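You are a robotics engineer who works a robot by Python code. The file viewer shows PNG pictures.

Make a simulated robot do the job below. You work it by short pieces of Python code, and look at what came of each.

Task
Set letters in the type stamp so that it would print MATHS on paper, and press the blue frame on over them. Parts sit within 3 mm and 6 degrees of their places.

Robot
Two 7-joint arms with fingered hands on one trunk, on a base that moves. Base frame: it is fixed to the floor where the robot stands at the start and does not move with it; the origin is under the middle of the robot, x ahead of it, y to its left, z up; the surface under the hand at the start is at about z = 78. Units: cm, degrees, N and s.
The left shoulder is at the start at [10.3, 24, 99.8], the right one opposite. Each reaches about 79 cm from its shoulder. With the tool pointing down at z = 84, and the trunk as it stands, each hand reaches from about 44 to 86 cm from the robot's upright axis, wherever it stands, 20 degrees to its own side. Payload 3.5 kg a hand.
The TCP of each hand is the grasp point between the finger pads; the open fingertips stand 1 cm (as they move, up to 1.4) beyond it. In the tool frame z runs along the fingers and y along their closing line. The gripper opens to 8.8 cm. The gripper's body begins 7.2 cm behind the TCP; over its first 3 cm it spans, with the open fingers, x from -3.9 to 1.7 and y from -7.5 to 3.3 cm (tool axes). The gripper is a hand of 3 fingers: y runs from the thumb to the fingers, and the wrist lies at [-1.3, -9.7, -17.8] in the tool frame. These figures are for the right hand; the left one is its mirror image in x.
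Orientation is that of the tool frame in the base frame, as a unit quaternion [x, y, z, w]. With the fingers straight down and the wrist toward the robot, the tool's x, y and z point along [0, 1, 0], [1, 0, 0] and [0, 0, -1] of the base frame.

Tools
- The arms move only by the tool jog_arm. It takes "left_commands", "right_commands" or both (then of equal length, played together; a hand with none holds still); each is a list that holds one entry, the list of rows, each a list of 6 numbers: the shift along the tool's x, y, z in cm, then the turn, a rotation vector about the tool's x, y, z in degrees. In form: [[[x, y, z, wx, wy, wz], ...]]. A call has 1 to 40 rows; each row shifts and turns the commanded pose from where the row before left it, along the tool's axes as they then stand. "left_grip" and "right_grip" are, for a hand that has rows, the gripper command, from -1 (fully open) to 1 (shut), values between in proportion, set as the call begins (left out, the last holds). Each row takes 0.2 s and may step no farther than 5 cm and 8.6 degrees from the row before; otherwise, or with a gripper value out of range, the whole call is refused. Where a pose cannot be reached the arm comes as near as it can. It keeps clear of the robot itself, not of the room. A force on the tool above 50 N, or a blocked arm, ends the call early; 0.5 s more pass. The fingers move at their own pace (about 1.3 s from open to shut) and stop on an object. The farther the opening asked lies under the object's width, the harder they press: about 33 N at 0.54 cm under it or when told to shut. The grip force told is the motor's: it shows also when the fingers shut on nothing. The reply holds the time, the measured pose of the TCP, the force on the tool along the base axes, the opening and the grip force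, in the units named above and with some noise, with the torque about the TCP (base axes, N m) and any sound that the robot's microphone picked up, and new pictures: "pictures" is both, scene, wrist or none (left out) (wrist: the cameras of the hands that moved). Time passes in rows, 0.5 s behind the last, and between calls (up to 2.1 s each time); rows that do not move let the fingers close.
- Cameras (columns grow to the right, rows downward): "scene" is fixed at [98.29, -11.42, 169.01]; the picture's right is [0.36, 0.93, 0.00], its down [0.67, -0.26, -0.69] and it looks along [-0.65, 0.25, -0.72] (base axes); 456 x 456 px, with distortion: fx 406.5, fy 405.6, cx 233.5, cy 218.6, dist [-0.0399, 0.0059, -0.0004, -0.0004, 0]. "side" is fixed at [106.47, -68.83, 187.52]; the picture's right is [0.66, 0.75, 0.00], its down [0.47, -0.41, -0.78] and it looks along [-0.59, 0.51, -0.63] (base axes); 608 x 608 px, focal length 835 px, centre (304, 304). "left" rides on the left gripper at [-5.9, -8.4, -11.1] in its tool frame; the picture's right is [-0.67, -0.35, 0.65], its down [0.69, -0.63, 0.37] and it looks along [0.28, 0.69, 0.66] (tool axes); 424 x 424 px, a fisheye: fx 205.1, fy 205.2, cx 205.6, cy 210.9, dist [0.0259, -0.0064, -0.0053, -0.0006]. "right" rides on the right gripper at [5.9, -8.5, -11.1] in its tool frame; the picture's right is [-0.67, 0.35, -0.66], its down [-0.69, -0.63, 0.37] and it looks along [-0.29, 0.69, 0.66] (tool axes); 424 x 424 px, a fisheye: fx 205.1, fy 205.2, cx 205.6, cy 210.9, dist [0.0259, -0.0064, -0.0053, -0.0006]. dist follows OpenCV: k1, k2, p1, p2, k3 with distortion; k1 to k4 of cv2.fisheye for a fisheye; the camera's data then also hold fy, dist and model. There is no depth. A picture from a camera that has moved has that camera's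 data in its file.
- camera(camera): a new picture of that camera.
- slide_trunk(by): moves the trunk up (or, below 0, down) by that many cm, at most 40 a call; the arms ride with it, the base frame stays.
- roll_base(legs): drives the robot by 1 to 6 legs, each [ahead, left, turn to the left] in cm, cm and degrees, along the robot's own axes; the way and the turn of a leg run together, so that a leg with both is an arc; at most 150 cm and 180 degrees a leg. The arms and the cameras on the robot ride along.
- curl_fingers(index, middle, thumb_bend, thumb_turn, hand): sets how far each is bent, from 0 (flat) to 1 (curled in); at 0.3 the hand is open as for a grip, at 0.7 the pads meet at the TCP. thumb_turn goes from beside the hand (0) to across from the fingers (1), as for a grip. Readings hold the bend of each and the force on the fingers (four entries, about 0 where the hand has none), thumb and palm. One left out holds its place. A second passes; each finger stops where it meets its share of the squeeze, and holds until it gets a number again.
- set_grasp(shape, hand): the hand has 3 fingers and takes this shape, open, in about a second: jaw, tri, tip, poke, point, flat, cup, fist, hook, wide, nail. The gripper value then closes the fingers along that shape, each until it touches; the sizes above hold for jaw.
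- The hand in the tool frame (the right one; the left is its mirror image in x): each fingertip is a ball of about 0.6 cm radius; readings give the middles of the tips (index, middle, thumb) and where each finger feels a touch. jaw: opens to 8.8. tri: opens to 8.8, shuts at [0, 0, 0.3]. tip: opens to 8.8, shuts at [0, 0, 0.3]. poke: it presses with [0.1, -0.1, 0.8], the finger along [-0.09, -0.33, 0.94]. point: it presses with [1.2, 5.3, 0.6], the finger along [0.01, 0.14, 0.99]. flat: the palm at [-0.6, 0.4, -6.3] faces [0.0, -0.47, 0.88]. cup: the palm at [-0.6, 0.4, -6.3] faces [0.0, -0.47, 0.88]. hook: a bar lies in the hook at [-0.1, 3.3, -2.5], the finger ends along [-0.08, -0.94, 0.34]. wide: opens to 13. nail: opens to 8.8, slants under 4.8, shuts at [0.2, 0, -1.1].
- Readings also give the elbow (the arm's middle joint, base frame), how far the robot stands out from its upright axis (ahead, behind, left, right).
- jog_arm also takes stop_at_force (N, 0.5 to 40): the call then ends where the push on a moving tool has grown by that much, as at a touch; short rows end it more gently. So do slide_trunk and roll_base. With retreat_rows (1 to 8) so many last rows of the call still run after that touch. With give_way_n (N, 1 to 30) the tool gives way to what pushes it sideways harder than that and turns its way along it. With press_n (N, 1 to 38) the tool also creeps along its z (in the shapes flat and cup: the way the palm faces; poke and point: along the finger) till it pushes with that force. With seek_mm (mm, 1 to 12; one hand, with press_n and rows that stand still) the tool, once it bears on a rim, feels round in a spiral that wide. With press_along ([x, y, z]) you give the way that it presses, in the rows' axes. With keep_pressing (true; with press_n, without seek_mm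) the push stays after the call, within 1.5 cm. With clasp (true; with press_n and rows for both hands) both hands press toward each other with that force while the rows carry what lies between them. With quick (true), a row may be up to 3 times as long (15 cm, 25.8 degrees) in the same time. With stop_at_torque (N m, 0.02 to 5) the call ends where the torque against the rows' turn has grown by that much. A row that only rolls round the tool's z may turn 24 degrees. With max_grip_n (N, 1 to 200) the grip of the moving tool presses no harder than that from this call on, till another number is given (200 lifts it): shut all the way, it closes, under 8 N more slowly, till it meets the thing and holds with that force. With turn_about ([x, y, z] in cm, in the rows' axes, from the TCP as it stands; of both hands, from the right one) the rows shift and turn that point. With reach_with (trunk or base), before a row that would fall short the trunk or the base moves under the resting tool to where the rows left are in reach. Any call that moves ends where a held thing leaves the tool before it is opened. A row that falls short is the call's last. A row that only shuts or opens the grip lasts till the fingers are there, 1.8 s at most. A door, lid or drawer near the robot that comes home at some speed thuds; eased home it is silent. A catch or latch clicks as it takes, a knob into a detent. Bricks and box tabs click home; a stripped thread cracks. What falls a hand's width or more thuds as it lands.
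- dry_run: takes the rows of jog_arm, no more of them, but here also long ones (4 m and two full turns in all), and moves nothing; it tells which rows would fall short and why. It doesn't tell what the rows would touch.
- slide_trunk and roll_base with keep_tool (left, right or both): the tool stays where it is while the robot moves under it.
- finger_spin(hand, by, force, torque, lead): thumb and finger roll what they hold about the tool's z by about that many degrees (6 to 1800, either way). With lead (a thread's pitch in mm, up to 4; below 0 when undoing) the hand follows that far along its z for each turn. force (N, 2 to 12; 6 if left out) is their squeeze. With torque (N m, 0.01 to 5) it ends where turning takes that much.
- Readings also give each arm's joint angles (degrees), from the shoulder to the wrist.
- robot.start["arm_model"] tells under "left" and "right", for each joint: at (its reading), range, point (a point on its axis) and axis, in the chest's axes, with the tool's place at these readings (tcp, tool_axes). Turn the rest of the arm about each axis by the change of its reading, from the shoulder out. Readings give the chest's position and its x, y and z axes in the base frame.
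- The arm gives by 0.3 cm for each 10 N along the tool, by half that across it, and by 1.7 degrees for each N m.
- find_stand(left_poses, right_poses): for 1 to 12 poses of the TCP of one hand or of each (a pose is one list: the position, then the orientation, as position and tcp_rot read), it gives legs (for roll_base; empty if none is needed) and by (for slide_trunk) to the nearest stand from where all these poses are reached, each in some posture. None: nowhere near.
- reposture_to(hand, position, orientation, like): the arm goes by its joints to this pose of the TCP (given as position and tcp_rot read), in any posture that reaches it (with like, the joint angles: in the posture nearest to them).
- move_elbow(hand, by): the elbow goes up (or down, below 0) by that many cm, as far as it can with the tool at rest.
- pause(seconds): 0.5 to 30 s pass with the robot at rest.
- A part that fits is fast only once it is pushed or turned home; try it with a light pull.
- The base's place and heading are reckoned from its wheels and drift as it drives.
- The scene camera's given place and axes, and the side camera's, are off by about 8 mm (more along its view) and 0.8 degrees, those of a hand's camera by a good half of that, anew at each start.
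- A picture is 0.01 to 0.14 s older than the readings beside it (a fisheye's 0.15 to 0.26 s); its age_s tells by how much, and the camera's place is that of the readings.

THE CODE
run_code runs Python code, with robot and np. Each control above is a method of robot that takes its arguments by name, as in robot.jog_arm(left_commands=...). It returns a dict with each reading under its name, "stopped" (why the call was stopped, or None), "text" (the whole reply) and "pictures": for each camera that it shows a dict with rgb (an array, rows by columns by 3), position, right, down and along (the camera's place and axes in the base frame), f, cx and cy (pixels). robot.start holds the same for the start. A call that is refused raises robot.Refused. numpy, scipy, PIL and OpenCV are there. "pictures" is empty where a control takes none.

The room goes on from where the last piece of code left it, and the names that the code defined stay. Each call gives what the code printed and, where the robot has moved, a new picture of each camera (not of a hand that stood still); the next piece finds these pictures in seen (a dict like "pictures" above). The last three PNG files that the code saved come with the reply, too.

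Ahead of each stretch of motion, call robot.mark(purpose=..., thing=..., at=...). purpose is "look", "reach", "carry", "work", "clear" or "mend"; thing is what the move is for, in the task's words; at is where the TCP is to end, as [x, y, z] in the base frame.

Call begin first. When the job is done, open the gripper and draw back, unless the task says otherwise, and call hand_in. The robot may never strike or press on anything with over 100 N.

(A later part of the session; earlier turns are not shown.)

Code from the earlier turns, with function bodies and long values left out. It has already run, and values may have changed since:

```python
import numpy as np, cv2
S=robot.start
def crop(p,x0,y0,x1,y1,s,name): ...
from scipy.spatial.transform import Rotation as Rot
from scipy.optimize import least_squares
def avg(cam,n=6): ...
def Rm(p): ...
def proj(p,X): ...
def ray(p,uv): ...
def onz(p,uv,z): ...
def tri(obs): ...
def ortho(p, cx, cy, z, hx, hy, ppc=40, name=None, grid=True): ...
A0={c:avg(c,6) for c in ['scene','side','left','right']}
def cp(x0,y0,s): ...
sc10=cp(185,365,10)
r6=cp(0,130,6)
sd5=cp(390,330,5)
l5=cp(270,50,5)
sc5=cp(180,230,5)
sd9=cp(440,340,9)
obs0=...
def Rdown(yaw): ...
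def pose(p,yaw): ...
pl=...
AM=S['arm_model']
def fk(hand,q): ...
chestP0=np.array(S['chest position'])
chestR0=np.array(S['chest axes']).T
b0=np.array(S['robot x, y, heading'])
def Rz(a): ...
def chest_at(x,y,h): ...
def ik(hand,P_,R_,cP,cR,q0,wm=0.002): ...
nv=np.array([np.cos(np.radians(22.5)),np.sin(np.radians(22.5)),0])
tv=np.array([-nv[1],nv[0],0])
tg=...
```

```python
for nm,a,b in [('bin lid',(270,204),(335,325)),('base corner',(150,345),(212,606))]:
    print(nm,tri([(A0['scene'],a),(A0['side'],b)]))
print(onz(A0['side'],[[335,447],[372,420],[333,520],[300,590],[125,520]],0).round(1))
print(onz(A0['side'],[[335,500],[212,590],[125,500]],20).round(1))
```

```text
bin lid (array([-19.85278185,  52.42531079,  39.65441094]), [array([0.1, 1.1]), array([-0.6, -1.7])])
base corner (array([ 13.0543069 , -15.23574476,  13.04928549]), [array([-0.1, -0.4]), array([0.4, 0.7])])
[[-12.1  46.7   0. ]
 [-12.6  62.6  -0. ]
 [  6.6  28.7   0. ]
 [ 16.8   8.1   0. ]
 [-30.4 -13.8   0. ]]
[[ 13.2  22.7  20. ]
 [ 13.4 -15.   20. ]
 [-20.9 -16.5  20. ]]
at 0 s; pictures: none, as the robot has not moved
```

```python
robot.mark(purpose="reach",thing="letter S",at=[55,21,111])
r=robot.roll_base(legs=[[5.0,3.0,22.5]])
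print(r['text'])
r=robot.set_grasp(shape='tip',hand='right')
print(r['text'])
A1={c:avg(c,6) for c in ['scene','side','left','right']}
r1=r
crop(A1['right'],0,0,424,424,2.5,'a.png')
```

```text
t: 2.0
left_position: [23.85, 56.55, 111.85]
left_tcp_rot: [0.552, 0.834, -0.001, 0.002]
left_force: [-0.5, -0.5, 0.1]
left_wrist_torque: [-0.01, 0.01, 0.01]
left_grip_width: 8.78
left_grasp_force: 0.1
left_shape: jaw
left_bend: [0.3, 0.3, 0.3, 0.97]
left_finger forces: [0.0, 0.0, 0.0, 0.0, 0.0, 0.0]
left_fingertips: [[-0.44, 4.91, 0.16], [0.93, 4.94, 0.32], [0.09, -5.0, 0.06]]
left_joint angles: [-7.9, 101.5, 83.6, 107.3, 153.0, -134.5, 79.6]
left_elbow: [-4.08, 57.99, 108.31]
right_position: [55.09, 22.24, 110.99]
right_tcp_rot: [0.552, 0.834, -0.002, 0.0]
right_force: [0.0, 0.4, 0.5]
right_wrist_torque: [0.01, -0.03, 0.01]
right_grip_width: 8.75
right_grasp_force: 0.1
right_shape: jaw
right_bend: [0.3, 0.3, 0.3, 0.97]
right_finger forces: [0.1, 0.0, 0.0, 0.0, 0.1, 0.0]
right_fingertips: [[0.49, 4.93, 0.2], [-0.86, 5.02, 0.33], [-0.05, -5.01, 0.1]]
right_joint angles: [147.9, 52.2, -84.8, 92.4, -117.6, 106.1, -141.7]
right_elbow: [47.82, -10.92, 122.82]
trunk travel left (down, up): [-10.0, 35.5]
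robot x, y, heading: [4.32, 3.92, 23.0]
stands out: [60.4, 25.8, 59.7, 36.5]
chest position: [10.78, 6.91, 100.83]
chest axes: [[0.8702, 0.368, -0.3275], [-0.3901, 0.9208, -0.0018], [0.3009, 0.1293, 0.9448]]
t: 2.9
left_position: [23.83, 56.42, 111.95]
left_tcp_rot: [0.552, 0.834, -0.001, 0.001]
left_force: [0.2, 0.9, -0.5]
left_wrist_torque: [0.03, 0.0, 0.01]
left_grip_width: 8.78
left_grasp_force: 0.1
left_shape: jaw
left_bend: [0.3, 0.3, 0.3, 0.97]
left_finger forces: [0.0, 0.0, 0.0, 0.0, 0.0, 0.0]
left_fingertips: [[-0.44, 4.91, 0.16], [0.93, 4.94, 0.32], [0.09, -5.0, 0.06]]
left_joint angles: [-7.9, 101.5, 83.6, 107.3, 153.0, -134.5, 79.6]
left_elbow: [-4.08, 57.99, 108.31]
right_position: [55.2, 22.16, 110.82]
right_tcp_rot: [0.552, 0.834, -0.001, 0.0]
right_force: [-0.4, -0.2, -0.3]
right_wrist_torque: [0.0, -0.02, 0.0]
right_grip_width: 8.8
right_grasp_force: 0.1
right_shape: tip
right_bend: [0.31, 0.9, 0.3, 0.97]
right_finger forces: [0.1, 0.0, 0.1, 0.1, 0.1, 0.0]
right_fingertips: [[0.02, 4.96, 0.16], [-0.7, -0.3, -3.55], [-0.05, -5.01, 0.1]]
right_joint angles: [148.0, 52.3, -84.8, 92.5, -117.6, 106.1, -141.7]
right_elbow: [47.47, -11.0, 122.48]
trunk travel left (down, up): [-10.0, 35.5]
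robot x, y, heading: [4.32, 3.91, 22.9]
stands out: [59.6, 25.7, 59.6, 36.6]
chest position: [10.74, 6.77, 100.84]
chest axes: [[0.8704, 0.3679, -0.327], [-0.3898, 0.9209, -0.0013], [0.3007, 0.1286, 0.945]]
at 3 s; pictures: scene, right, left, side, a.png
```

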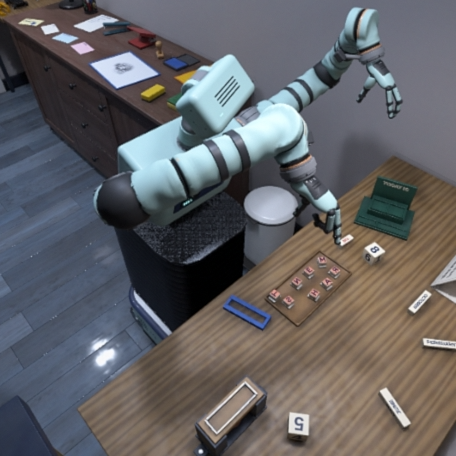

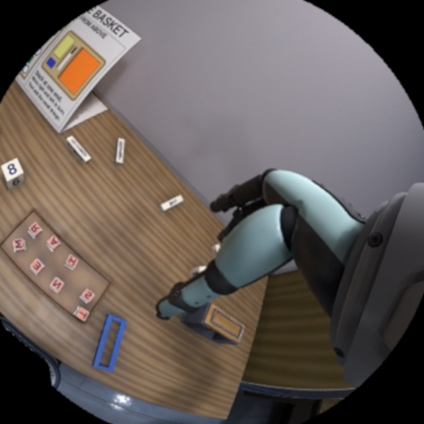

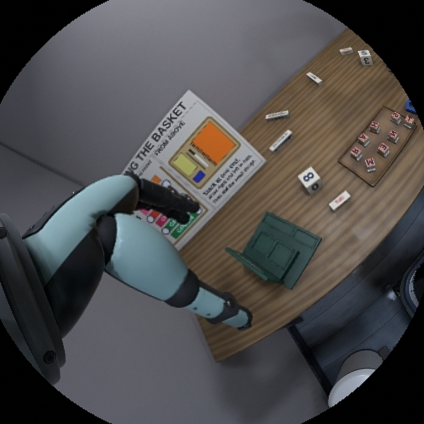

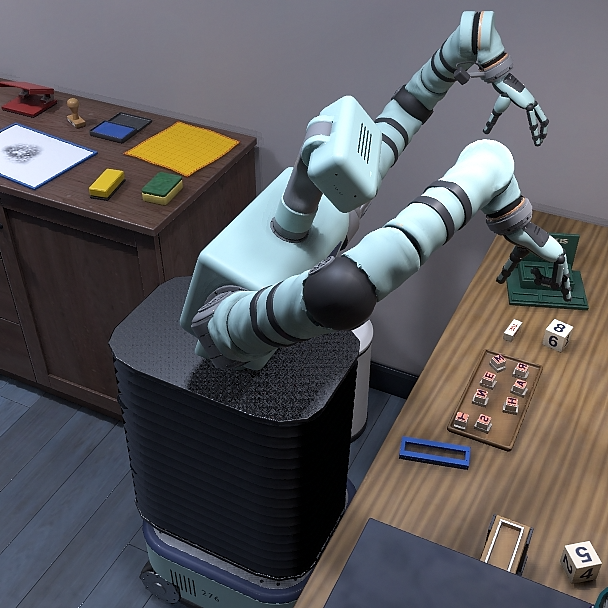

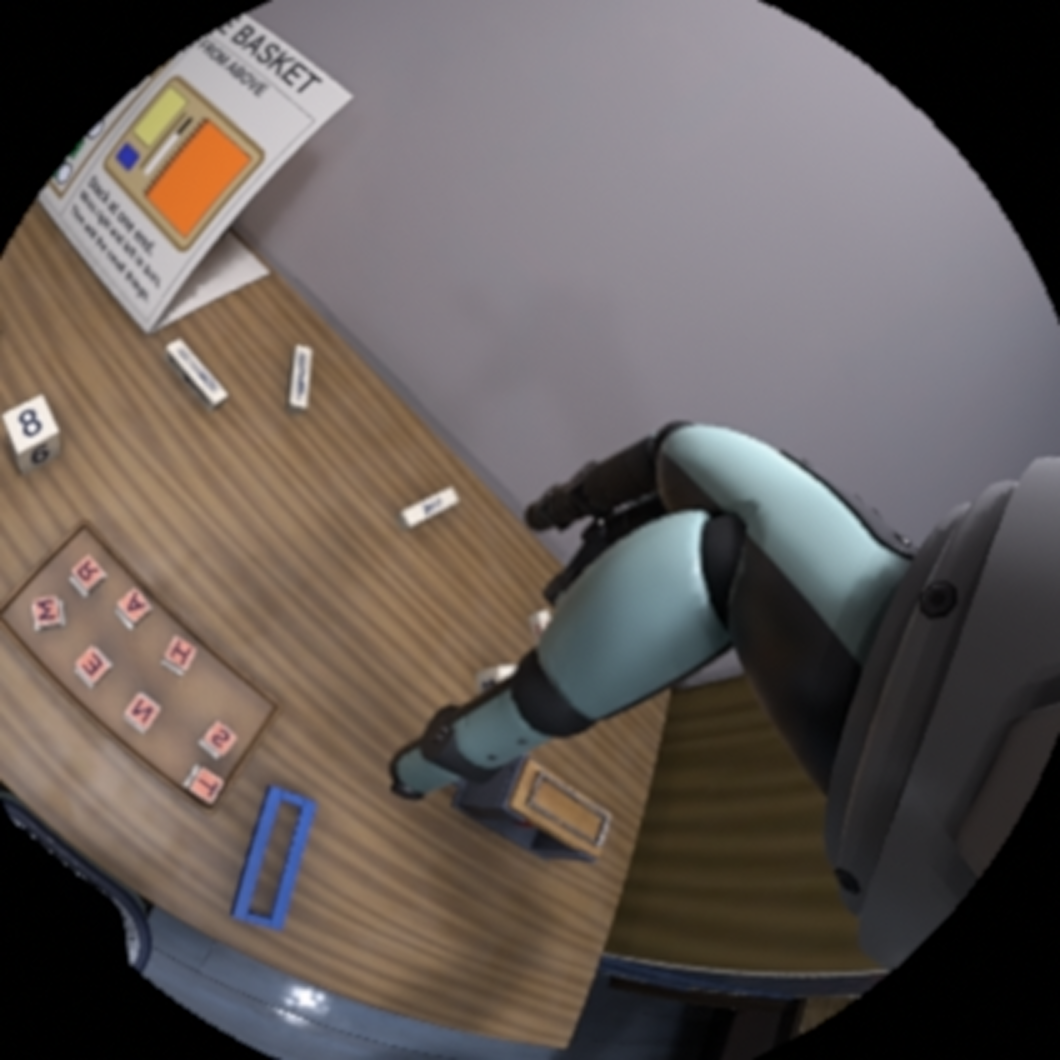

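```python
A1['right']=avg('right',16)
ortho(A1['right'],48.5,27,81.4,7,12,46,'a.png')
crop(A1['right'],0,210,135,380,7,'b.png')
```

```text
at 3 s; pictures: a.png, b.png
```

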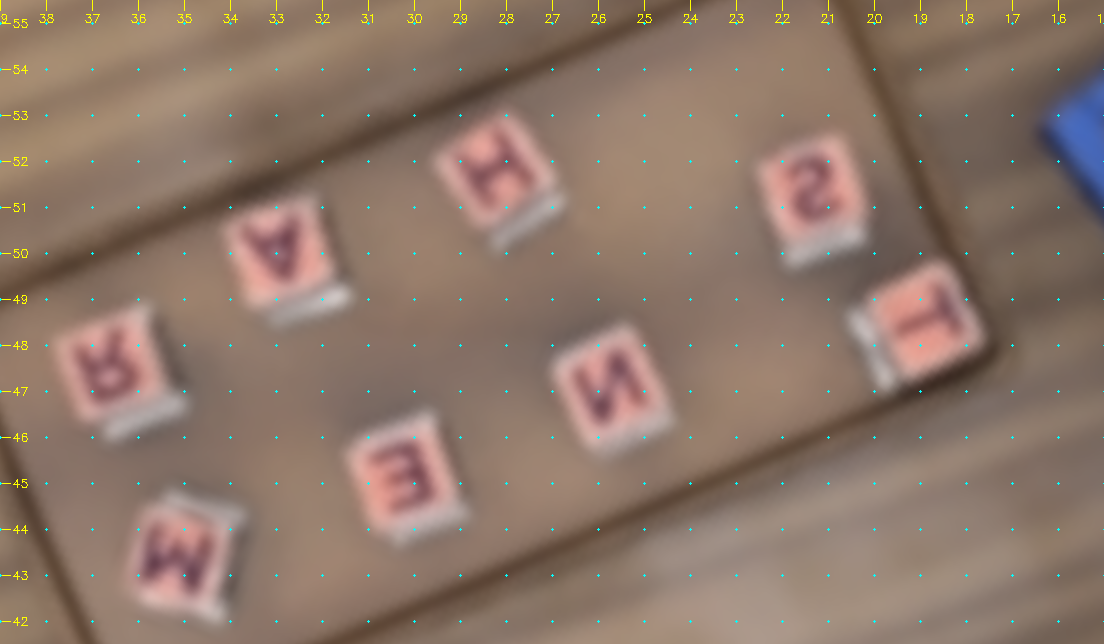

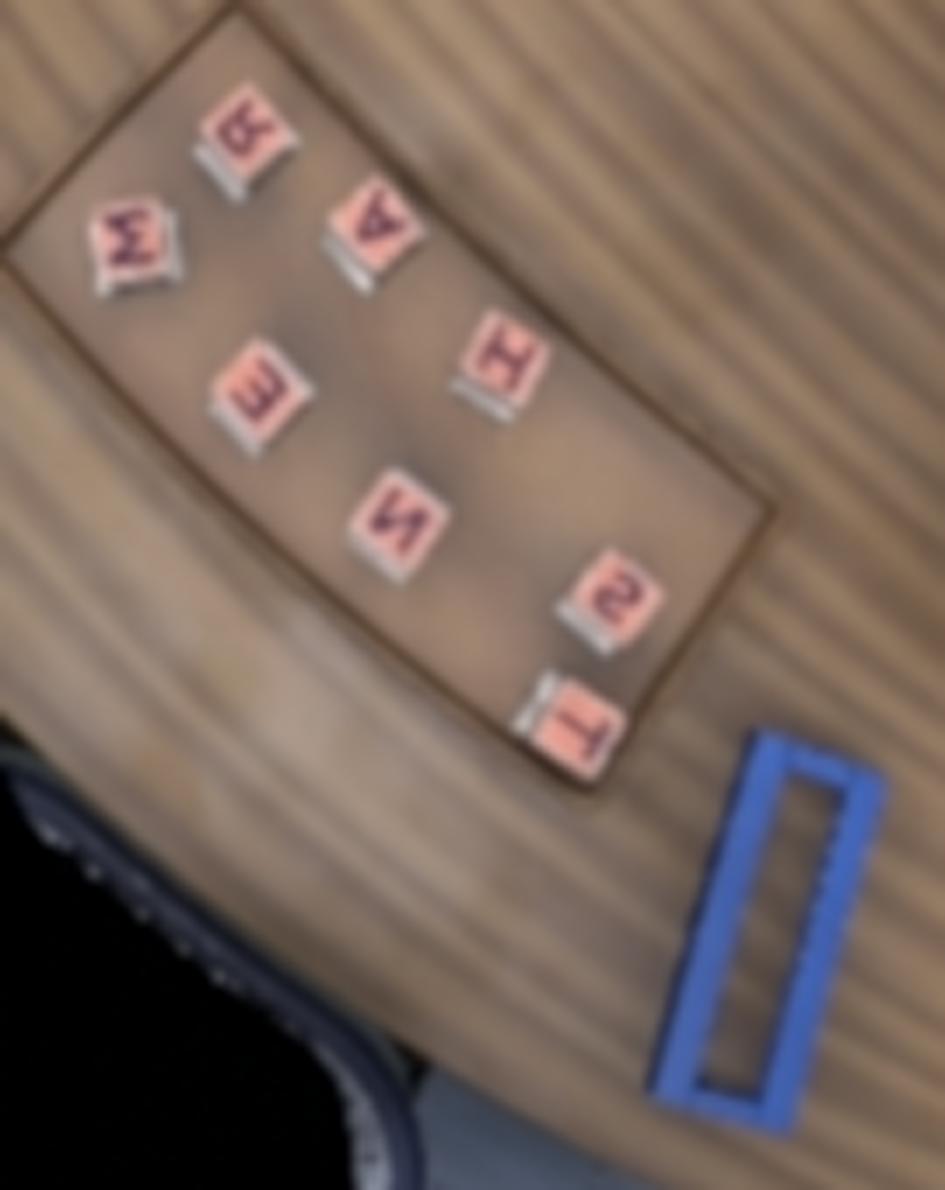

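```python
from scipy.spatial.transform import Slerp
rr=robot.camera(camera='right'); print(rr.keys()); 
HAND='right'
def meas(r): return np.array(r[HAND+'_position'],float), Rot.from_quat(r[HAND+'_tcp_rot']).as_matrix()
def rows_between(poses):
    rows=[]
    for (p0,R0),(p1,R1) in zip(poses[:-1],poses[1:]):
        rows.append(np.r_[R0.T@(p1-p0),np.degrees(Rot.from_matrix(R0.T@R1).as_rotvec())].tolist())
    return rows
def plan(start,wps,v=3.5,w=7.0,ease=True,blend=0.0,nmin=1):
    # wps: list of (pos,R); smooth path with rounded corners
    Ps=[np.array(start[0],float)]+[np.array(a,float) for a,b in wps]; Rs=[start[1]]+[b for a,b in wps]
    L=[max(np.linalg.norm(Ps[i+1]-Ps[i])/v, np.degrees(Rot.from_matrix(Rs[i].T@Rs[i+1]).magnitude())/w,1e-4) for i in range(len(wps))]
    s=np.r_[0,np.cumsum(L)]; T=s[-1]; sl=Slerp(s,Rot.from_matrix(np.array(Rs)))
    n=max(nmin,int(np.ceil(T+(1.5 if ease and T>1.5 else 0))))
    wts=np.ones(n)
    if ease and n>=4: wts[[0,-1]]=.45; wts[[1,-2]]=.85
    u=np.cumsum(wts)/wts.sum()*T; u[-1]=T
    Pa=np.array(Ps)
    def at(x): return np.array([np.interp(x,s,Pa[:,k]) for k in range(3)])
    out=[(Ps[0],Rs[0])]
    for x in u:
        b=min(blend,x,T-x)
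        p=np.mean([at(y) for y in np.linspace(x-b,x+b,9)],0) if b>0 else at(x)
        out.append((p,sl(min(x,T)).as_matrix()))
    return out
def mean_pose(p):
    # TCP pose from the (averaged) given camera pose
    return p
print(rr['text'])
print(rr['pictures']['right']['position'],rr['pictures']['right']['along'])
print(np.std([robot.camera(camera='right')['pictures']['right']['position'] for i in range(10)],0))
```

```text
dict_keys(['stopped', 'text', 'taken', 'pictures'])
taken
[ 45.12  24.3  122.06] [ 0.7493  0.0054 -0.6621]
[0.00000000e+00 3.55271368e-15 2.84217094e-14]
at 3 s; pictures: none, as the robot has not moved
```

```python
a=robot.camera(camera='right')['pictures']['right']; b=robot.camera(camera='right')['pictures']['right']
print('noise',np.std(a['rgb'].astype(float)-b['rgb'])/1.414)
for k in ['position','right','down','along']: print(k,a[k],A1['right'][k],seen['right'][k] if 'right' in seen else None)
for r_,p_ in [(S,S['pictures']['right']),(r1,a)]:
    P_,R_=meas(r_); print(R_.T@(p_['position']-P_), (Rm(p_)@R_).round(3).tolist())
cur=(np.array([55.15,22.2,110.95]),Rdown(22.95))
path=plan(cur,[([48.5,18.9,89],Rdown(118))])
rows=rows_between(path); print(len(rows))
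d=robot.dry_run(right_commands=[rows]); print(d['text'])
path2=plan(path[-1],[([48.5,18.9,80.6],Rdown(118))])+plan(([48.5,18.9,80.6],Rdown(118)),[([50,17,93],Rdown(110)),([72,-2,95],Rdown(22.5)),([72,-2,88],Rdown(22.5))],v=5,w=12)[1:]
d=robot.dry_run(right_commands=[rows+rows_between(path2)]); print(d['text'])
```

```text
noise 3.4186084256303713
position [ 45.12  24.3  122.06] [ 45.12  24.3  122.06] [ 45.12  24.3  122.06]
right [ 0.5832 -0.4789  0.6562] [ 0.5832 -0.4789  0.6562] [ 0.5832 -0.4789  0.6562]
down [-0.3136 -0.8778 -0.3621] [-0.3136 -0.8778 -0.3621] [-0.3136 -0.8778 -0.3621]
along [ 0.7493  0.0054 -0.6621] [ 0.7493  0.0054 -0.6621] [ 0.7493  0.0054 -0.6621]
[  5.90530408  -8.27530408 -10.80996421] [[-0.668, 0.348, -0.657], [-0.686, -0.629, 0.365], [-0.286, 0.695, 0.659]]
[  5.89622541  -8.4611377  -11.2324207 ] [[-0.669, 0.349, -0.656], [-0.685, -0.631, 0.364], [-0.287, 0.693, 0.661]]
16
right hand would fall short: row 10, 11, 12, 13, 14, 15, 16 (row 10: joint 7 at its end (1 is at the shoulder); short by 1.3 cm and 5.0 degrees; another posture of the arm reaches the last pose; with reach_with the robot looks for a place from which the rows are in reach)
right fingertips at the last pose, as now bent (base frame): [[46.1, 23.1, 88.9], [49.1, 18.8, 92.7], [50.7, 14.3, 89.0]]
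right hand would fall short: row 10, 11, 12, 13, 14, 15, 16, 17, 18, 19, 20, 21, 22, 23, 24, 25, 26, 27, 28 (row 10: joint 7 at its end (1 is at the shoulder); short by 1.3 cm and 5.0 degrees; another posture of the arm reaches the last pose; with reach_with the robot looks for a place from which the rows are in reach)
right fingertips at the last pose, as now bent (base frame): [[76.4, -0.3, 88.0], [71.9, -2.9, 91.8], [67.3, -4.1, 88.1]]
at 3 s; pictures: scene, side
```

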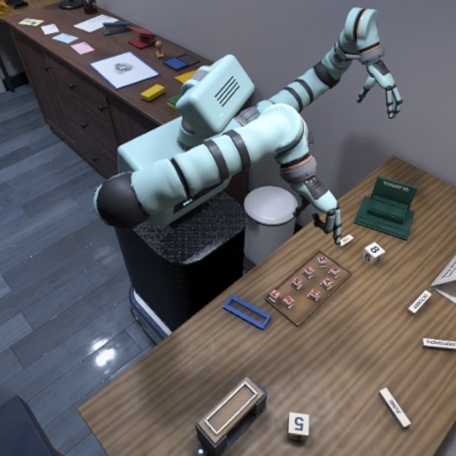

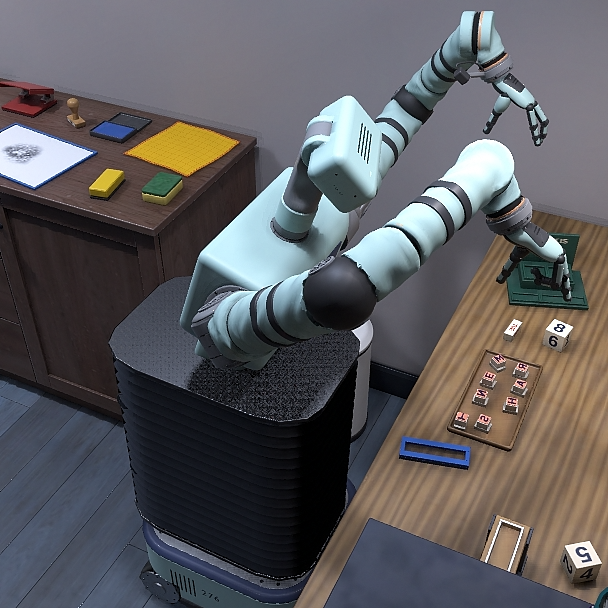

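```python
cP=np.array(r1['chest position']); cR=np.array(r1['chest axes']).T
rng=np.array(AM['right']['range'])
def track(q,path,km=0.02):
    out=[]
    for p,R in path:
        pc=cR.T@(np.array(p)-cP); Rc=cR.T@R; q0=q.copy()
        mid=rng.mean(1); half=(rng[:,1]-rng[:,0])/2
        def f(q):
            p_,R_,_=fk('right',q); return np.r_[p_-pc, 20*Rot.from_matrix(R_@Rc.T).as_rotvec(), 0.004*(q-q0), km*((q-mid)/half)**4]
        s=least_squares(f,np.clip(q0,rng[:,0]+.1,rng[:,1]-.1),bounds=(rng[:,0],rng[:,1])); q=s.x
        out.append((q.copy(),np.linalg.norm(s.fun[:6]),cR@fk('right',q)[2][3]+cP))
    return out
rs=np.random.RandomState(0)
for nm,p,yw in [('Tup',[48.5,18.9,89],118),('st',[72,-2,88.5],22.5)]:
    sols=[]
    for i in range(60):
        q0=rs.uniform(rng[:,0],rng[:,1]); q,e,el=ik('right',p,Rdown(yw),cP,cR,q0,wm=0.0003)
        if e<0.1: sols.append(np.r_[q,el])
    sols=np.array(sols); print(nm); print(sols[np.lexsort((sols[:,0],np.sign(sols[:,5])))].round(0).astype(int))
```

```text
Tup
[[  76   39  -28  111  127 -112   19   54  -13   90]
 [  78   42  -31  111  126 -108   17   54  -13   91]
 [  78   42  -32  111  126 -107   16   54  -13   92]
 [  80   45  -35  111  126 -102   14   55  -14   93]
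 [  82   47  -38  111  126  -98   12   55  -15   94]
 [  83   48  -39  111  126  -96   11   55  -15   95]
 [  84   50  -42  112  126  -93    9   55  -16   96]
 [  94   57  -55  112  129  -79    1   55  -17  101]
 [  95   58  -58  112  129  -77    0   55  -17  102]
 [  97   59  -60  112  130  -75   -1   55  -17  102]
 [ 107   63  -74  112  133  -64   -9   55  -18  107]
 [ 159   47 -143  111 -155  -37  -82   45  -10  125]
 [ 159   46 -143  111 -154  -37  -83   45   -9  125]
 [ 159   46 -144  111 -154  -37  -83   45   -9  125]
 [  77   41  -30  111 -124  109  127   54  -13   91]
 [  85   51  -43  112 -108   92  134   55  -16   96]
 [  87   53  -46  112 -105   88  135   55  -16   98]
 [ 116   64  -86  113  -73   57  134   54  -18  110]
 [ 124   64  -96  113  -64   51  131   53  -17  113]
 [ 127   63  -99  113  -61   49  129   53  -17  114]
 [ 127   63  -99  113  -61   49  129   53  -17  114]
 [ 130   63 -103  112  -57   47  127   52  -17  115]
 [ 131   63 -104  112  -56   46  127   52  -17  115]]
st
[[ -40  133   55   99  101  -51   62   46  -28  114]
 [ -39  133   53   99  101  -50   62   46  -28  114]
 [ -38  134   51  100  102  -49   62   46  -28  114]
 [ -38  134   51  100  102  -49   62   46  -28  114]
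 [ -36  134   49  100  102  -49   61   46  -28  115]
 [ -36  134   48  100  102  -48   61   46  -28  115]
 [ -36  135   48  100  102  -48   61   46  -28  115]
 [  57   59   -6  107   91 -118   71   50  -26   90]
 [  57   60   -6  107   91 -118   71   50  -27   90]
 [  58   64  -10  107   92 -113   71   50  -28   92]
 [  59   68  -14  107   92 -107   71   50  -29   94]
 [  59   69  -15  107   92 -106   71   50  -29   94]
 [  60   70  -17  107   92 -104   71   50  -29   95]
 [  60   71  -18  107   92 -103   71   50  -29   95]
 [  63   75  -24  107   93  -97   70   50  -30   97]
 [  64   77  -27  107   93  -95   70   50  -31   98]
 [  75   85  -43  108   94  -84   70   49  -31  102]
 [  75   85  -44  108   94  -83   70   49  -31  103]
 [  77   86  -47  108   94  -82   70   49  -31  103]
 [  90   -9   63  109   15 -137    2   45    7   90]
 [  92   90  -67  109   94  -73   69   48  -31  107]
 [  93  -11   68  109    9 -133   -4   45    8   91]
 [  93  -11   68  109    9 -133   -4   45    8   91]
 [  94  -11   69  109    7 -131   -6   45    9   91]
 [  97   91  -73  109   94  -71   69   48  -31  107]
 [ 134   -8  119  108  -41  -85  -53   42   12  109]
 [ 135   -8  120  108  -42  -84  -54   42   12  110]
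 [ -37  134   50  100 -104   49 -144   46  -28  114]
 [ -34  135   46  100 -102   47 -143   45  -27  115]
 [ -34  135   46  100 -102   47 -143   45  -27  115]
 [ -33  135   45  100 -101   46 -143   45  -27  115]
 [  59   31   16  107  141  152  124   50  -15   83]
 [  60   31   16  107  140  152  123   50  -15   83]
 [  60   31   16  107  140  152  123   50  -15   82]
 [  90   -9   64  109   91  136   78   45    8   90]
 [  93  -11   68  109   91  132   78   45    9   91]
 [ 112   91  -91  109 -121   65 -147   48  -31  110]
 [ 120   91 -101  109 -119   61 -145   48  -30  111]
 [ 122   91 -103  109 -119   60 -144   48  -30  111]
 [ 124   91 -106  109 -118   59 -144   48  -30  112]
 [ 126   90 -109  109 -118   58 -143   48  -30  112]
 [ 131  -10  115  109   90   89   78   42   12  108]
 [ 133   -9  117  109   90   87   78   42   12  109]
 [ 135   -8  120  108   89   84   78   42   12  110]]
at 3 s; pictures: none, as the robot has not moved
```

```python
q=np.array([97,59,-60,112,130,-75,-1.])
seq=[('Tup',[48.5,18.9,89],118),('T',[48.5,18.9,80.6],118),('st',[72,-2,95],22.5),('st',[72,-2,88.5],22.5),('S',[51.4,21,80.5],15),('st-',[73.8,-5.6,88.5],22.5),('H',[51.8,28,80.5],32),('A',[50,33,80.5],15),('M',[43.3,35.2,80.5],-10),('Mup',[43.3,35.2,90],-10),('st',[70.7,1.8,88.5],22.5),('F',[49.8,10.4,79.5],126.5)]
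prev=(np.array(seq[0][1]),Rdown(118))
for nm,p,yw in seq:
    pth=plan(prev,[(p,Rdown(yw))],v=5,w=12,ease=False); o=track(q,pth); q=o[-1][0]; prev=pth[-1]
    print(nm,q.round(0),round(max(x[1] for x in o),2),o[-1][2].round(0))
qa=np.array(r1['right_joint angles'])
for z in [92,100]:
  for qs in ([116,64,-86,112,136,-58,-14.],[97,59,-60,112,130,-75,-1.],[97,59,-60,112,-95,75,134.]):
    qb,e,el=ik('right',[48.5,18.9,z],Rdown(118),cP,cR,np.array(qs),wm=0.01); print(z,qb.round(0),e)
    for s_ in np.linspace(0,1,7):
        p,R,pts=fk('right',qa+(qb-qa)*s_); print('    ',(cR@p+cP).round(0),(cR@R[:,2]).round(1),(cR@pts[6]+cP).round(0))
```

```text
Tup [ 97.  59. -60. 112. 130. -75.  -1.] 0.0 [ 55. -17. 102.]
T [ 87.  56. -63. 113. 117. -68.  -6.] 0.0 [ 55. -18.  97.]
st [ 99.  90. -64. 105. 104. -83.  67.] 0.0 [ 48. -31. 108.]
st [ 92.  90. -66. 109.  94. -73.  69.] 0.0 [ 49. -31. 106.]
S [ 108.   43.  -84.  120.   91. -112.  147.] 0.0 [ 55.  -8. 104.]
st- [ 91.  94. -68. 105.  97. -68.  60.] 0.0 [ 47. -33. 107.]
H [105.  36. -80. 108.  82. -98. 120.] 0.0 [ 55.  -5. 102.]
A [ 113.   22.  -84.   93.   92. -108.  141.] 0.0 [ 51.   3. 103.]
M [ 126.    5.  -93.   80.  118. -117.  172.] 0.0 [ 44.  11. 107.]
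Mup [ 136.   10.  -89.   79.  130. -122.  169.] 0.0 [ 43.   9. 113.]
st [ 94.  85. -67. 110.  92. -78.  77.] 0.0 [ 50. -29. 106.]
F [ 79.  70. -59. 118. 130. -72. -25.] 0.0 [ 53. -25.  98.]
92 [119.  64. -83. 111. 142. -61. -14.] 0.004403622004025439
     [ 55.  22. 111.] [ 0.  0. -1.] [ 49.  18. 125.]
     [ 44.  27. 109.] [-0.6  0.3 -0.7] [ 48.  19. 121.]
     [ 39.  31. 116.] [-0.8  0.5  0. ] [ 47.  20. 120.]
     [ 45.  34. 122.] [-0.3  0.8  0.6] [ 49.  20. 119.]
     [ 56.  34. 116.] [0.5 0.8 0.3] [ 53.  19. 116.]
     [ 58.  28. 101.] [ 0.6  0.5 -0.6] [ 54.  17. 110.]
     [48. 19. 92.] [ 0.  0. -1.] [ 53.  14. 105.]
92 [101.  60. -59. 111. 134. -78.   0.] 0.003220329694772287
     [ 55.  22. 111.] [ 0.  0. -1.] [ 49.  18. 125.]
     [ 44.  28. 110.] [-0.6  0.3 -0.7] [ 48.  20. 121.]
     [ 38.  32. 118.] [-0.8  0.5  0.1] [ 47.  20. 120.]
     [ 46.  34. 124.] [-0.2  0.7  0.7] [ 50.  20. 120.]
     [ 57.  34. 117.] [0.6 0.8 0.3] [ 53.  19. 116.]
     [ 58.  29. 101.] [ 0.6  0.5 -0.6] [ 54.  17. 110.]
     [48. 19. 92.] [ 0.  0. -1.] [ 53.  14. 105.]
92 [100.  59. -58. 111. -91.  79. 136.] 0.0018239046621217295
     [ 55.  22. 111.] [ 0.  0. -1.] [ 49.  18. 125.]
     [ 54.  25. 108.] [-0.2  0.5 -0.9] [ 51.  18. 121.]
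     [ 55.  26. 105.] [-0.1  0.8 -0.6] [ 51.  18. 117.]
     [ 56.  25. 102.] [ 0.2  0.8 -0.5] [ 52.  17. 114.]
     [55. 23. 98.] [ 0.5  0.6 -0.6] [ 52.  16. 111.]
     [53. 21. 94.] [ 0.4  0.3 -0.9] [ 53.  15. 108.]
     [48. 19. 92.] [ 0.  0. -1.] [ 53.  14. 105.]
100 [127.  65. -80. 105. 153. -72. -10.] 0.01489258972826993
     [ 55.  22. 111.] [ 0.  0. -1.] [ 49.  18. 125.]
     [ 43.  27. 111.] [-0.6  0.3 -0.7] [ 48.  19. 123.]
     [ 38.  31. 120.] [-0.8  0.6  0.1] [ 47.  20. 123.]
     [ 46.  33. 128.] [-0.2  0.7  0.6] [ 49.  19. 124.]
     [ 58.  33. 122.] [0.6 0.7 0.3] [ 53.  19. 122.]
     [ 59.  28. 108.] [ 0.7  0.5 -0.6] [ 54.  17. 117.]
     [ 48.  19. 100.] [ 0.  0. -1.] [ 53.  14. 113.]
100 [111.  60. -57. 105. 146. -86.   4.] 0.013392401452459572
     [ 55.  22. 111.] [ 0.  0. -1.] [ 49.  18. 125.]
     [ 43.  29. 112.] [-0.7  0.3 -0.7] [ 47.  20. 123.]
     [ 38.  32. 122.] [-0.8  0.6  0.2] [ 47.  20. 123.]
     [ 47.  34. 129.] [-0.1  0.7  0.7] [ 49.  20. 124.]
     [ 58.  33. 123.] [0.7 0.7 0.3] [ 53.  19. 122.]
     [ 58.  28. 108.] [ 0.6  0.5 -0.6] [ 54.  17. 117.]
     [ 48.  19. 100.] [ 0.  0. -1.] [ 53.  14. 113.]
100 [109.  59. -55. 105. -87.  88. 134.] 0.00870672059112969
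     [ 55.  22. 111.] [ 0.  0. -1.] [ 49.  18. 125.]
     [ 54.  25. 109.] [-0.2  0.5 -0.9] [ 50.  18. 122.]
     [ 54.  26. 108.] [-0.1  0.8 -0.6] [ 51.  18. 120.]
     [ 55.  25. 106.] [ 0.3  0.8 -0.5] [ 51.  17. 118.]
     [ 55.  23. 103.] [ 0.5  0.6 -0.6] [ 52.  16. 116.]
     [ 52.  21. 101.] [ 0.4  0.3 -0.9] [ 52.  15. 115.]
     [ 48.  19. 100.] [ 0.  0. -1.] [ 53.  14. 113.]
at 3 s; pictures: none, as the robot has not moved
```

```python
def scan(p,yw,qs,zs):
    pc=cR.T@(np.array(p)-cP); Rc=cR.T@Rdown(yw); q=np.array(qs,float)
    for ze in zs:
        q0=q.copy()
        def f(q):
            p_,R_,pts=fk('right',q); return np.r_[p_-pc,20*Rot.from_matrix(R_@Rc.T).as_rotvec(),0.3*((cR@pts[3]+cP)[2]-ze),1e-4*(q-q0)]
        s=least_squares(f,q0); q=s.x; print('  ',ze,q.round(0),np.linalg.norm(s.fun[:7]).round(2),(cR@fk('right',q)[2][3]+cP).round(0))
for nm,p,yw in [('M',[43.3,35.2,80.6],-14),('Mup',[43.3,35.2,86],-14),('A',[50,33,80.6],18),('S',[51.4,21,86],15)]:
    print(nm); scan(p,yw,[126,5,-93,80,118,-117,172] if nm[0]=='M' else [113,22,-84,93,92,-108,141],[100,104,108,112,116,119])
print('T orig branch'); scan([48.5,18.9,80.6],118,[147,41,-140,113,-148,-18,-98],[121,120,118,116,112])
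print('T orig branch'); scan([48.5,18.9,86],118,[147,41,-140,113,-148,-18,-98],[124,122,120,118,116,112])
```

```text
M
   100 [ 111.    3.  -76.   77.  119. -147.  188.] 0.0 [ 45.  10. 100.]
   104 [ 119.    4.  -86.   77.  119. -131.  181.] 0.0 [ 45.  11. 104.]
   108 [ 128.    4.  -96.   77.  122. -115.  174.] 0.0 [ 43.  11. 108.]
   112 [ 139.    2. -108.   77.  127.  -99.  166.] 0.0 [ 40.  12. 112.]
   116 [ 156.   -7. -127.   76.  144.  -75.  149.] 0.0 [ 33.  14. 116.]
   119 [ 162.  -11. -134.   77.  152.  -67.  141.] 0.74 [ 30.  14. 117.]
Mup
   100 [ 112.    3.  -67.   77.  147. -180.  214.] 0.27 [ 45.  10. 101.]
   104 [ 118.    5.  -74.   77.  129. -151.  191.] 0.0 [ 45.  10. 104.]
   108 [ 126.    7.  -84.   78.  127. -133.  180.] 0.0 [ 45.  10. 108.]
   112 [ 136.    7.  -95.   78.  129. -117.  171.] 0.0 [ 43.  10. 112.]
   116 [ 147.    4. -108.   77.  135. -100.  161.] 0.0 [ 39.  11. 116.]
   119 [ 160.   -2. -124.   77.  148.  -80.  147.] 0.0 [ 33.  12. 119.]
A
   100 [ 106.   21.  -77.   94.   89. -114.  137.] 0.0 [ 52.   2. 100.]
   104 [ 114.   23.  -86.   94.   91. -104.  137.] 0.0 [ 52.   3. 104.]
   108 [122.  23. -95.  94.  93. -93. 137.] 0.0 [ 50.   3. 108.]
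   112 [ 131.   21. -106.   94.   96.  -81.  136.] 0.0 [ 48.   5. 112.]
   116 [ 142.   16. -118.   94.  100.  -66.  134.] 0.0 [ 45.   6. 116.]
   119 [ 153.    8. -131.   93.  108.  -47.  129.] 0.0 [ 39.   9. 119.]
S
   100 [  99.   41.  -64.  120.  105. -136.  151.] 0.0 [ 55.  -8. 100.]
   104 [ 107.   44.  -72.  120.  103. -124.  148.] 0.0 [ 55.  -8. 104.]
   108 [ 115.   46.  -82.  120.  101. -113.  146.] 0.0 [ 55.  -8. 108.]
   112 [ 124.   46.  -92.  120.   99. -101.  144.] 0.0 [ 53.  -8. 112.]
   116 [ 134.   45. -102.  120.   98.  -90.  142.] 0.0 [ 52.  -7. 116.]
   119 [ 142.   43. -111.  120.   97.  -80.  141.] 0.0 [ 50.  -6. 119.]
T orig branch
   121 [ 149.   40. -146.  112. -139.  -28. -107.] 0.0 [ 48.  -6. 121.]
   120 [ 146.   44. -141.  112. -153.  -25.  -97.] 0.0 [ 49.  -7. 120.]
   118 [ 141.   49. -133.  112. -178.  -24.  -76.] 0.0 [ 51. -10. 118.]
   116 [ 135.   53. -126.  112. -197.  -26.  -58.] 0.0 [ 52. -12. 116.]
   112 [ 125.   58. -111.  113. -220.  -33.  -36.] 0.0 [ 54. -14. 112.]
T orig branch
   124 [ 156.   43. -146.  112. -146.  -34.  -93.] 0.0 [ 46.  -8. 124.]
   122 [ 151.   50. -137.  112. -168.  -31.  -76.] 0.0 [ 48. -10. 122.]
   120 [ 145.   54. -129.  113. -185.  -32.  -61.] 0.0 [ 50. -12. 120.]
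   118 [ 140.   57. -121.  113. -198.  -34.  -49.] 0.0 [ 51. -14. 118.]
   116 [ 134.   60. -114.  113. -208.  -38.  -39.] 0.0 [ 52. -15. 116.]
   112 [ 123.   62.  -99.  113. -220.  -46.  -25.] 0.0 [ 53. -17. 112.]
at 3 s; pictures: none, as the robot has not moved
```

```python
robot.mark(purpose="reach",thing="letter T",at=[48.5,18.9,91])
pp=pose([48.5,18.9,91],118)
r=robot.reposture_to(hand='right',position=pp[:3],orientation=pp[3:],like=[119,64,-83,111,142,-61,-14])
print(r['text'])
LOG=[]
def look(r,name,n=12,cams=()):
    p=avg('right',n); p['reading']=r; p['name']=name; LOG.append(p)
    p['others']={c:avg(c,6) for c in cams}
    return p
p2=look(r,'T91',cams=('side','scene'))
crop(p2,0,0,424,424,2.5,'a.png')
ortho(p2,49,22,81.4,6,9,60,'b.png');
```

```text
t: 8.1
left_position: [23.84, 56.43, 111.95]
left_tcp_rot: [0.552, 0.834, -0.001, 0.001]
left_force: [0.0, 0.6, 0.7]
left_wrist_torque: [0.03, 0.01, -0.01]
left_grip_width: 8.78
left_grasp_force: 0.0
left_shape: jaw
left_bend: [0.3, 0.3, 0.3, 0.97]
left_finger forces: [0.0, 0.0, 0.1, 0.0, 0.0, 0.0]
left_fingertips: [[-0.44, 4.91, 0.16], [0.93, 4.94, 0.32], [0.09, -5.0, 0.06]]
left_joint angles: [-6.5, 101.8, 83.3, 106.8, 154.2, -136.0, 80.6]
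left_elbow: [-4.06, 58.07, 107.59]
right_position: [48.4, 18.89, 91.02]
right_tcp_rot: [-0.241, 0.97, -0.001, 0.001]
right_force: [-0.4, 0.0, 0.3]
right_wrist_torque: [-0.01, 0.01, 0.01]
right_grip_width: 8.8
right_grasp_force: 0.1
right_shape: tip
right_bend: [0.3, 0.93, 0.3, 0.97]
right_finger forces: [0.0, 0.0, 0.0, 0.0, 0.0, 0.1]
right_fingertips: [[0.02, 4.96, 0.16], [-0.8, -0.32, -3.99], [-0.05, -5.01, 0.1]]
right_joint angles: [118.0, 64.9, -82.2, 113.1, 139.5, -60.6, -12.1]
right_elbow: [53.86, -17.83, 110.6]
trunk travel left (down, up): [-10.0, 35.5]
robot x, y, heading: [4.32, 3.91, 22.9]
stands out: [53.9, 25.7, 59.5, 45.9]
chest position: [10.96, 6.82, 100.52]
chest axes: [[0.8688, 0.3674, -0.3321], [-0.3898, 0.9209, -0.001], [0.3055, 0.1303, 0.9432]]
at 8 s; pictures: scene, right, side, a.png, b.png
```

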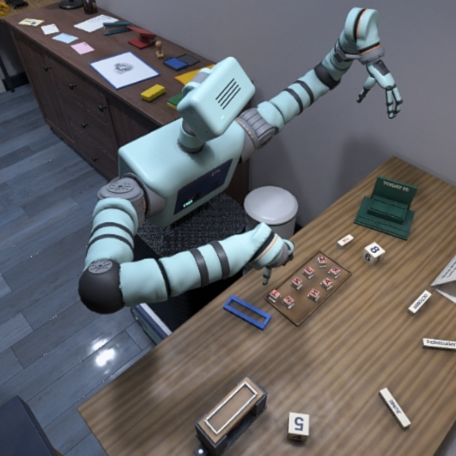

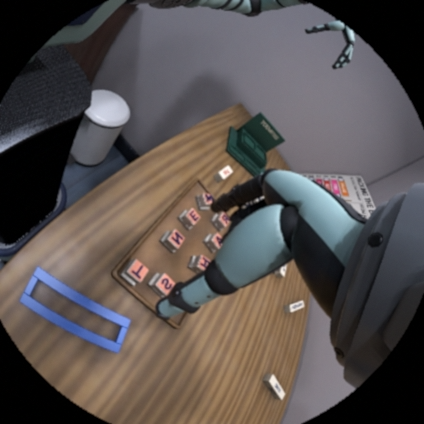

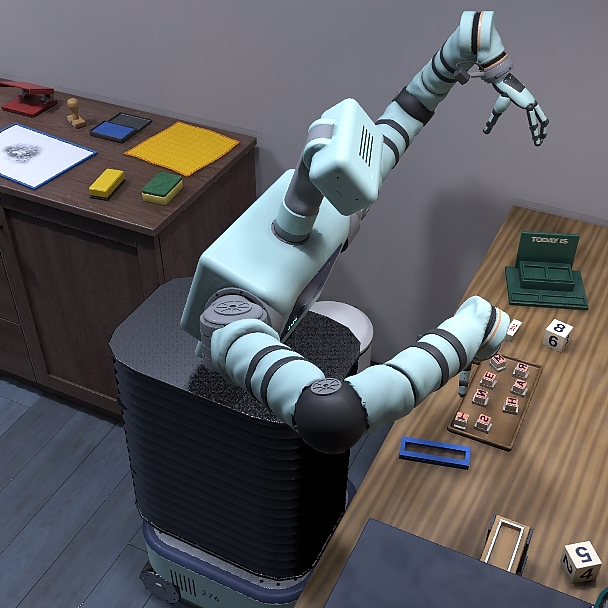

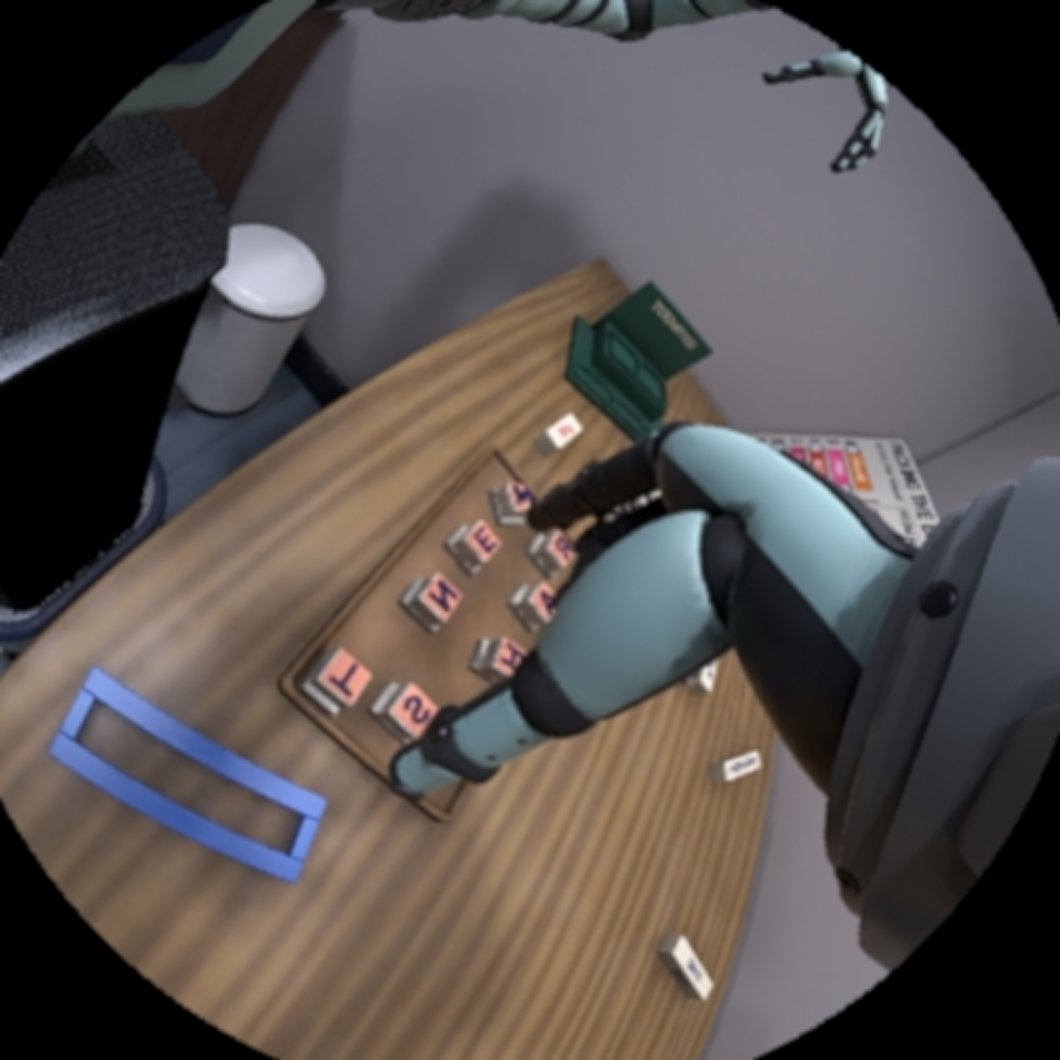

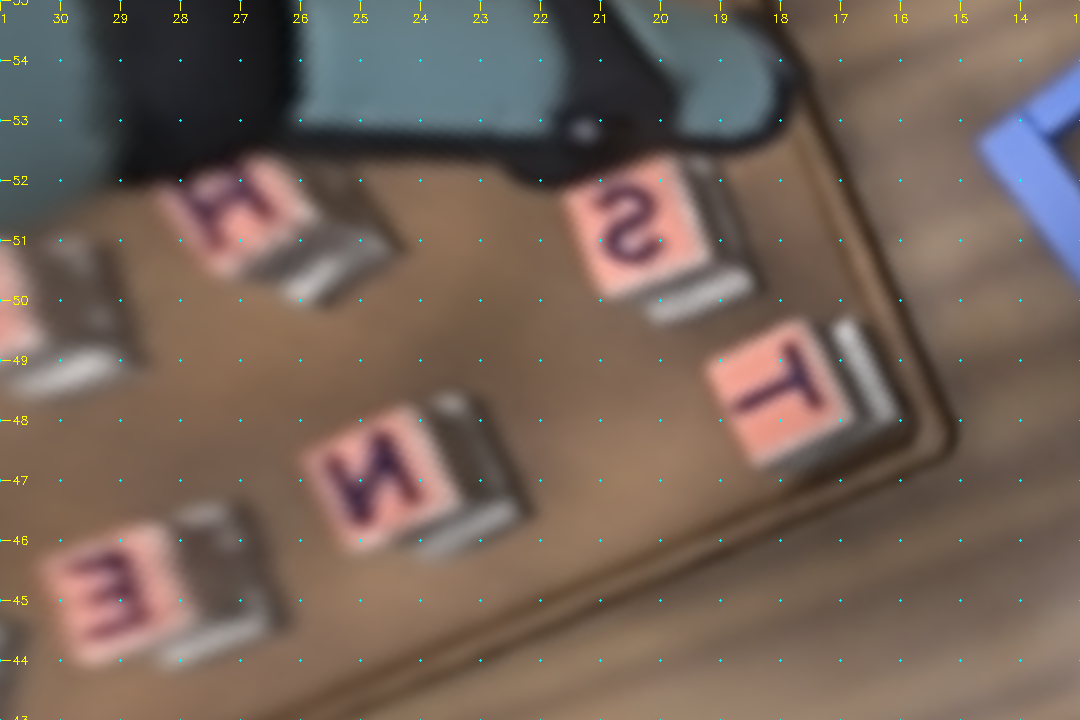

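```python
r7=cp(0,210,7); c25=cp(0,0,2.5)
VIEWS={'scene':dict(p=A0['scene'],cam='scene',ph=None),'side':dict(p=A0['side'],cam='side',ph=None),
 'left':dict(p=A0['left'],cam='left',ph=0),'right':dict(p=A0['right'],cam='right',ph=0),
 'r1':dict(p=A1['right'],cam='right',ph=1),'r2':dict(p=p2,cam='right',ph=1),'l1':dict(p=A1['left'],cam='left',ph=1)}
OBS={k:dict(v) for k,v in obs0.items() if k!='five'}
for k,uv in dict(R=(250,127),M=(128,240),A=(378,221),E=(260,390),H=(505,352),N=(398,520),S=(620,592),T=(577,733),f2=(762,732),f3=(888,775),f4=(793,1135),f1=(662,1100)).items(): OBS[k]['r1']=r7(*uv)
for k,uv in dict(T=(343,674),S=(413,708),N=(441,596),E=(481,540),f1=(96,668),f2=(327,803),f3=(297,882),f4=(50,748)).items(): OBS[k]['r2']=c25(*uv)
def corr(p,d,odo=None):
    # d: 3 shift (camera axes, cm), 3 rot (deg)
    R=Rm(p); q=dict(p); pos=p['position']+R.T@d[:3]; Rn=Rot.from_rotvec(np.radians(d[3:6])).as_matrix()@R
    if odo is not None:
        Z=Rz(odo[2]); pos=Z@pos+np.array([odo[0],odo[1],0]); Rn=Rn@Z.T
    q['position']=pos; q['right'],q['down'],q['along']=Rn; return q
CAMS=['scene','side','left','right']
def getview(v,x):
    i=CAMS.index(v['cam']); return corr(v['p'],x[6*i:6*i+6],x[24:27] if v['ph']==0 else None)
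names=list(OBS)
X0=np.array([tri([(VIEWS[c]['p'],uv) for c,uv in OBS[k].items()])[0] for k in names])
sig=np.r_[[.6,.6,1,.5,.5,.5]*2,[.3,.3,.3,.3,.3,.3]*2,.5,.5,.5]
def f(x):
    res=[x[:27]/sig]; X=x[27:].reshape(-1,3); V={k:getview(v,x) for k,v in VIEWS.items()}
    for k,Xk in zip(names,X):
        for c,uv in OBS[k].items(): res.append((proj(V[c],Xk)[0]-uv)/0.4)
    return np.concatenate(res)
s=least_squares(f,np.r_[np.zeros(27),X0.ravel()],loss='soft_l1'); xb=s.x
print(xb[:24].reshape(4,6).round(2),xb[24:27].round(2),np.sqrt(np.mean(s.fun[27:]**2))*.4)
PT=dict(zip(names,xb[27:].reshape(-1,3)))
for k in names: print(k,PT[k].round(2))
crop(p2,100,215,200,310,10,'a.png'); crop(p2,10,255,140,360,8,'b.png')
```

```text
[[ 0.04  0.07 -0.65  0.66  0.36  0.36]
 [ 0.18  0.4  -0.61 -0.02 -0.04  0.02]
 [-0.01  0.04  0.21  0.04  0.13 -0.15]
 [ 0.09  0.26 -0.35 -0.12 -0.57 -0.4 ]] [-0.24 -0.1   0.21] 0.2763906366446766
rA [69.49  1.96 86.49]
rB [72.43  3.12 86.6 ]
rC [76.59 -6.64 86.62]
rD [73.74 -7.79 86.53]
f1 [44.25  8.46 78.88]
f2 [53.6  15.46 78.78]
f3 [56.07 12.14 78.89]
f4 [46.56  5.19 78.85]
T [48.69 18.53 80.35]
S [51.71 21.09 80.33]
N [47.3  25.64 80.36]
H [52.16 28.24 80.38]
E [45.34 30.3  80.4 ]
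A [50.4  33.05 80.44]
R [47.89 36.82 80.58]
M [43.47 35.35 80.31]
at 8 s; pictures: a.png, b.png
```

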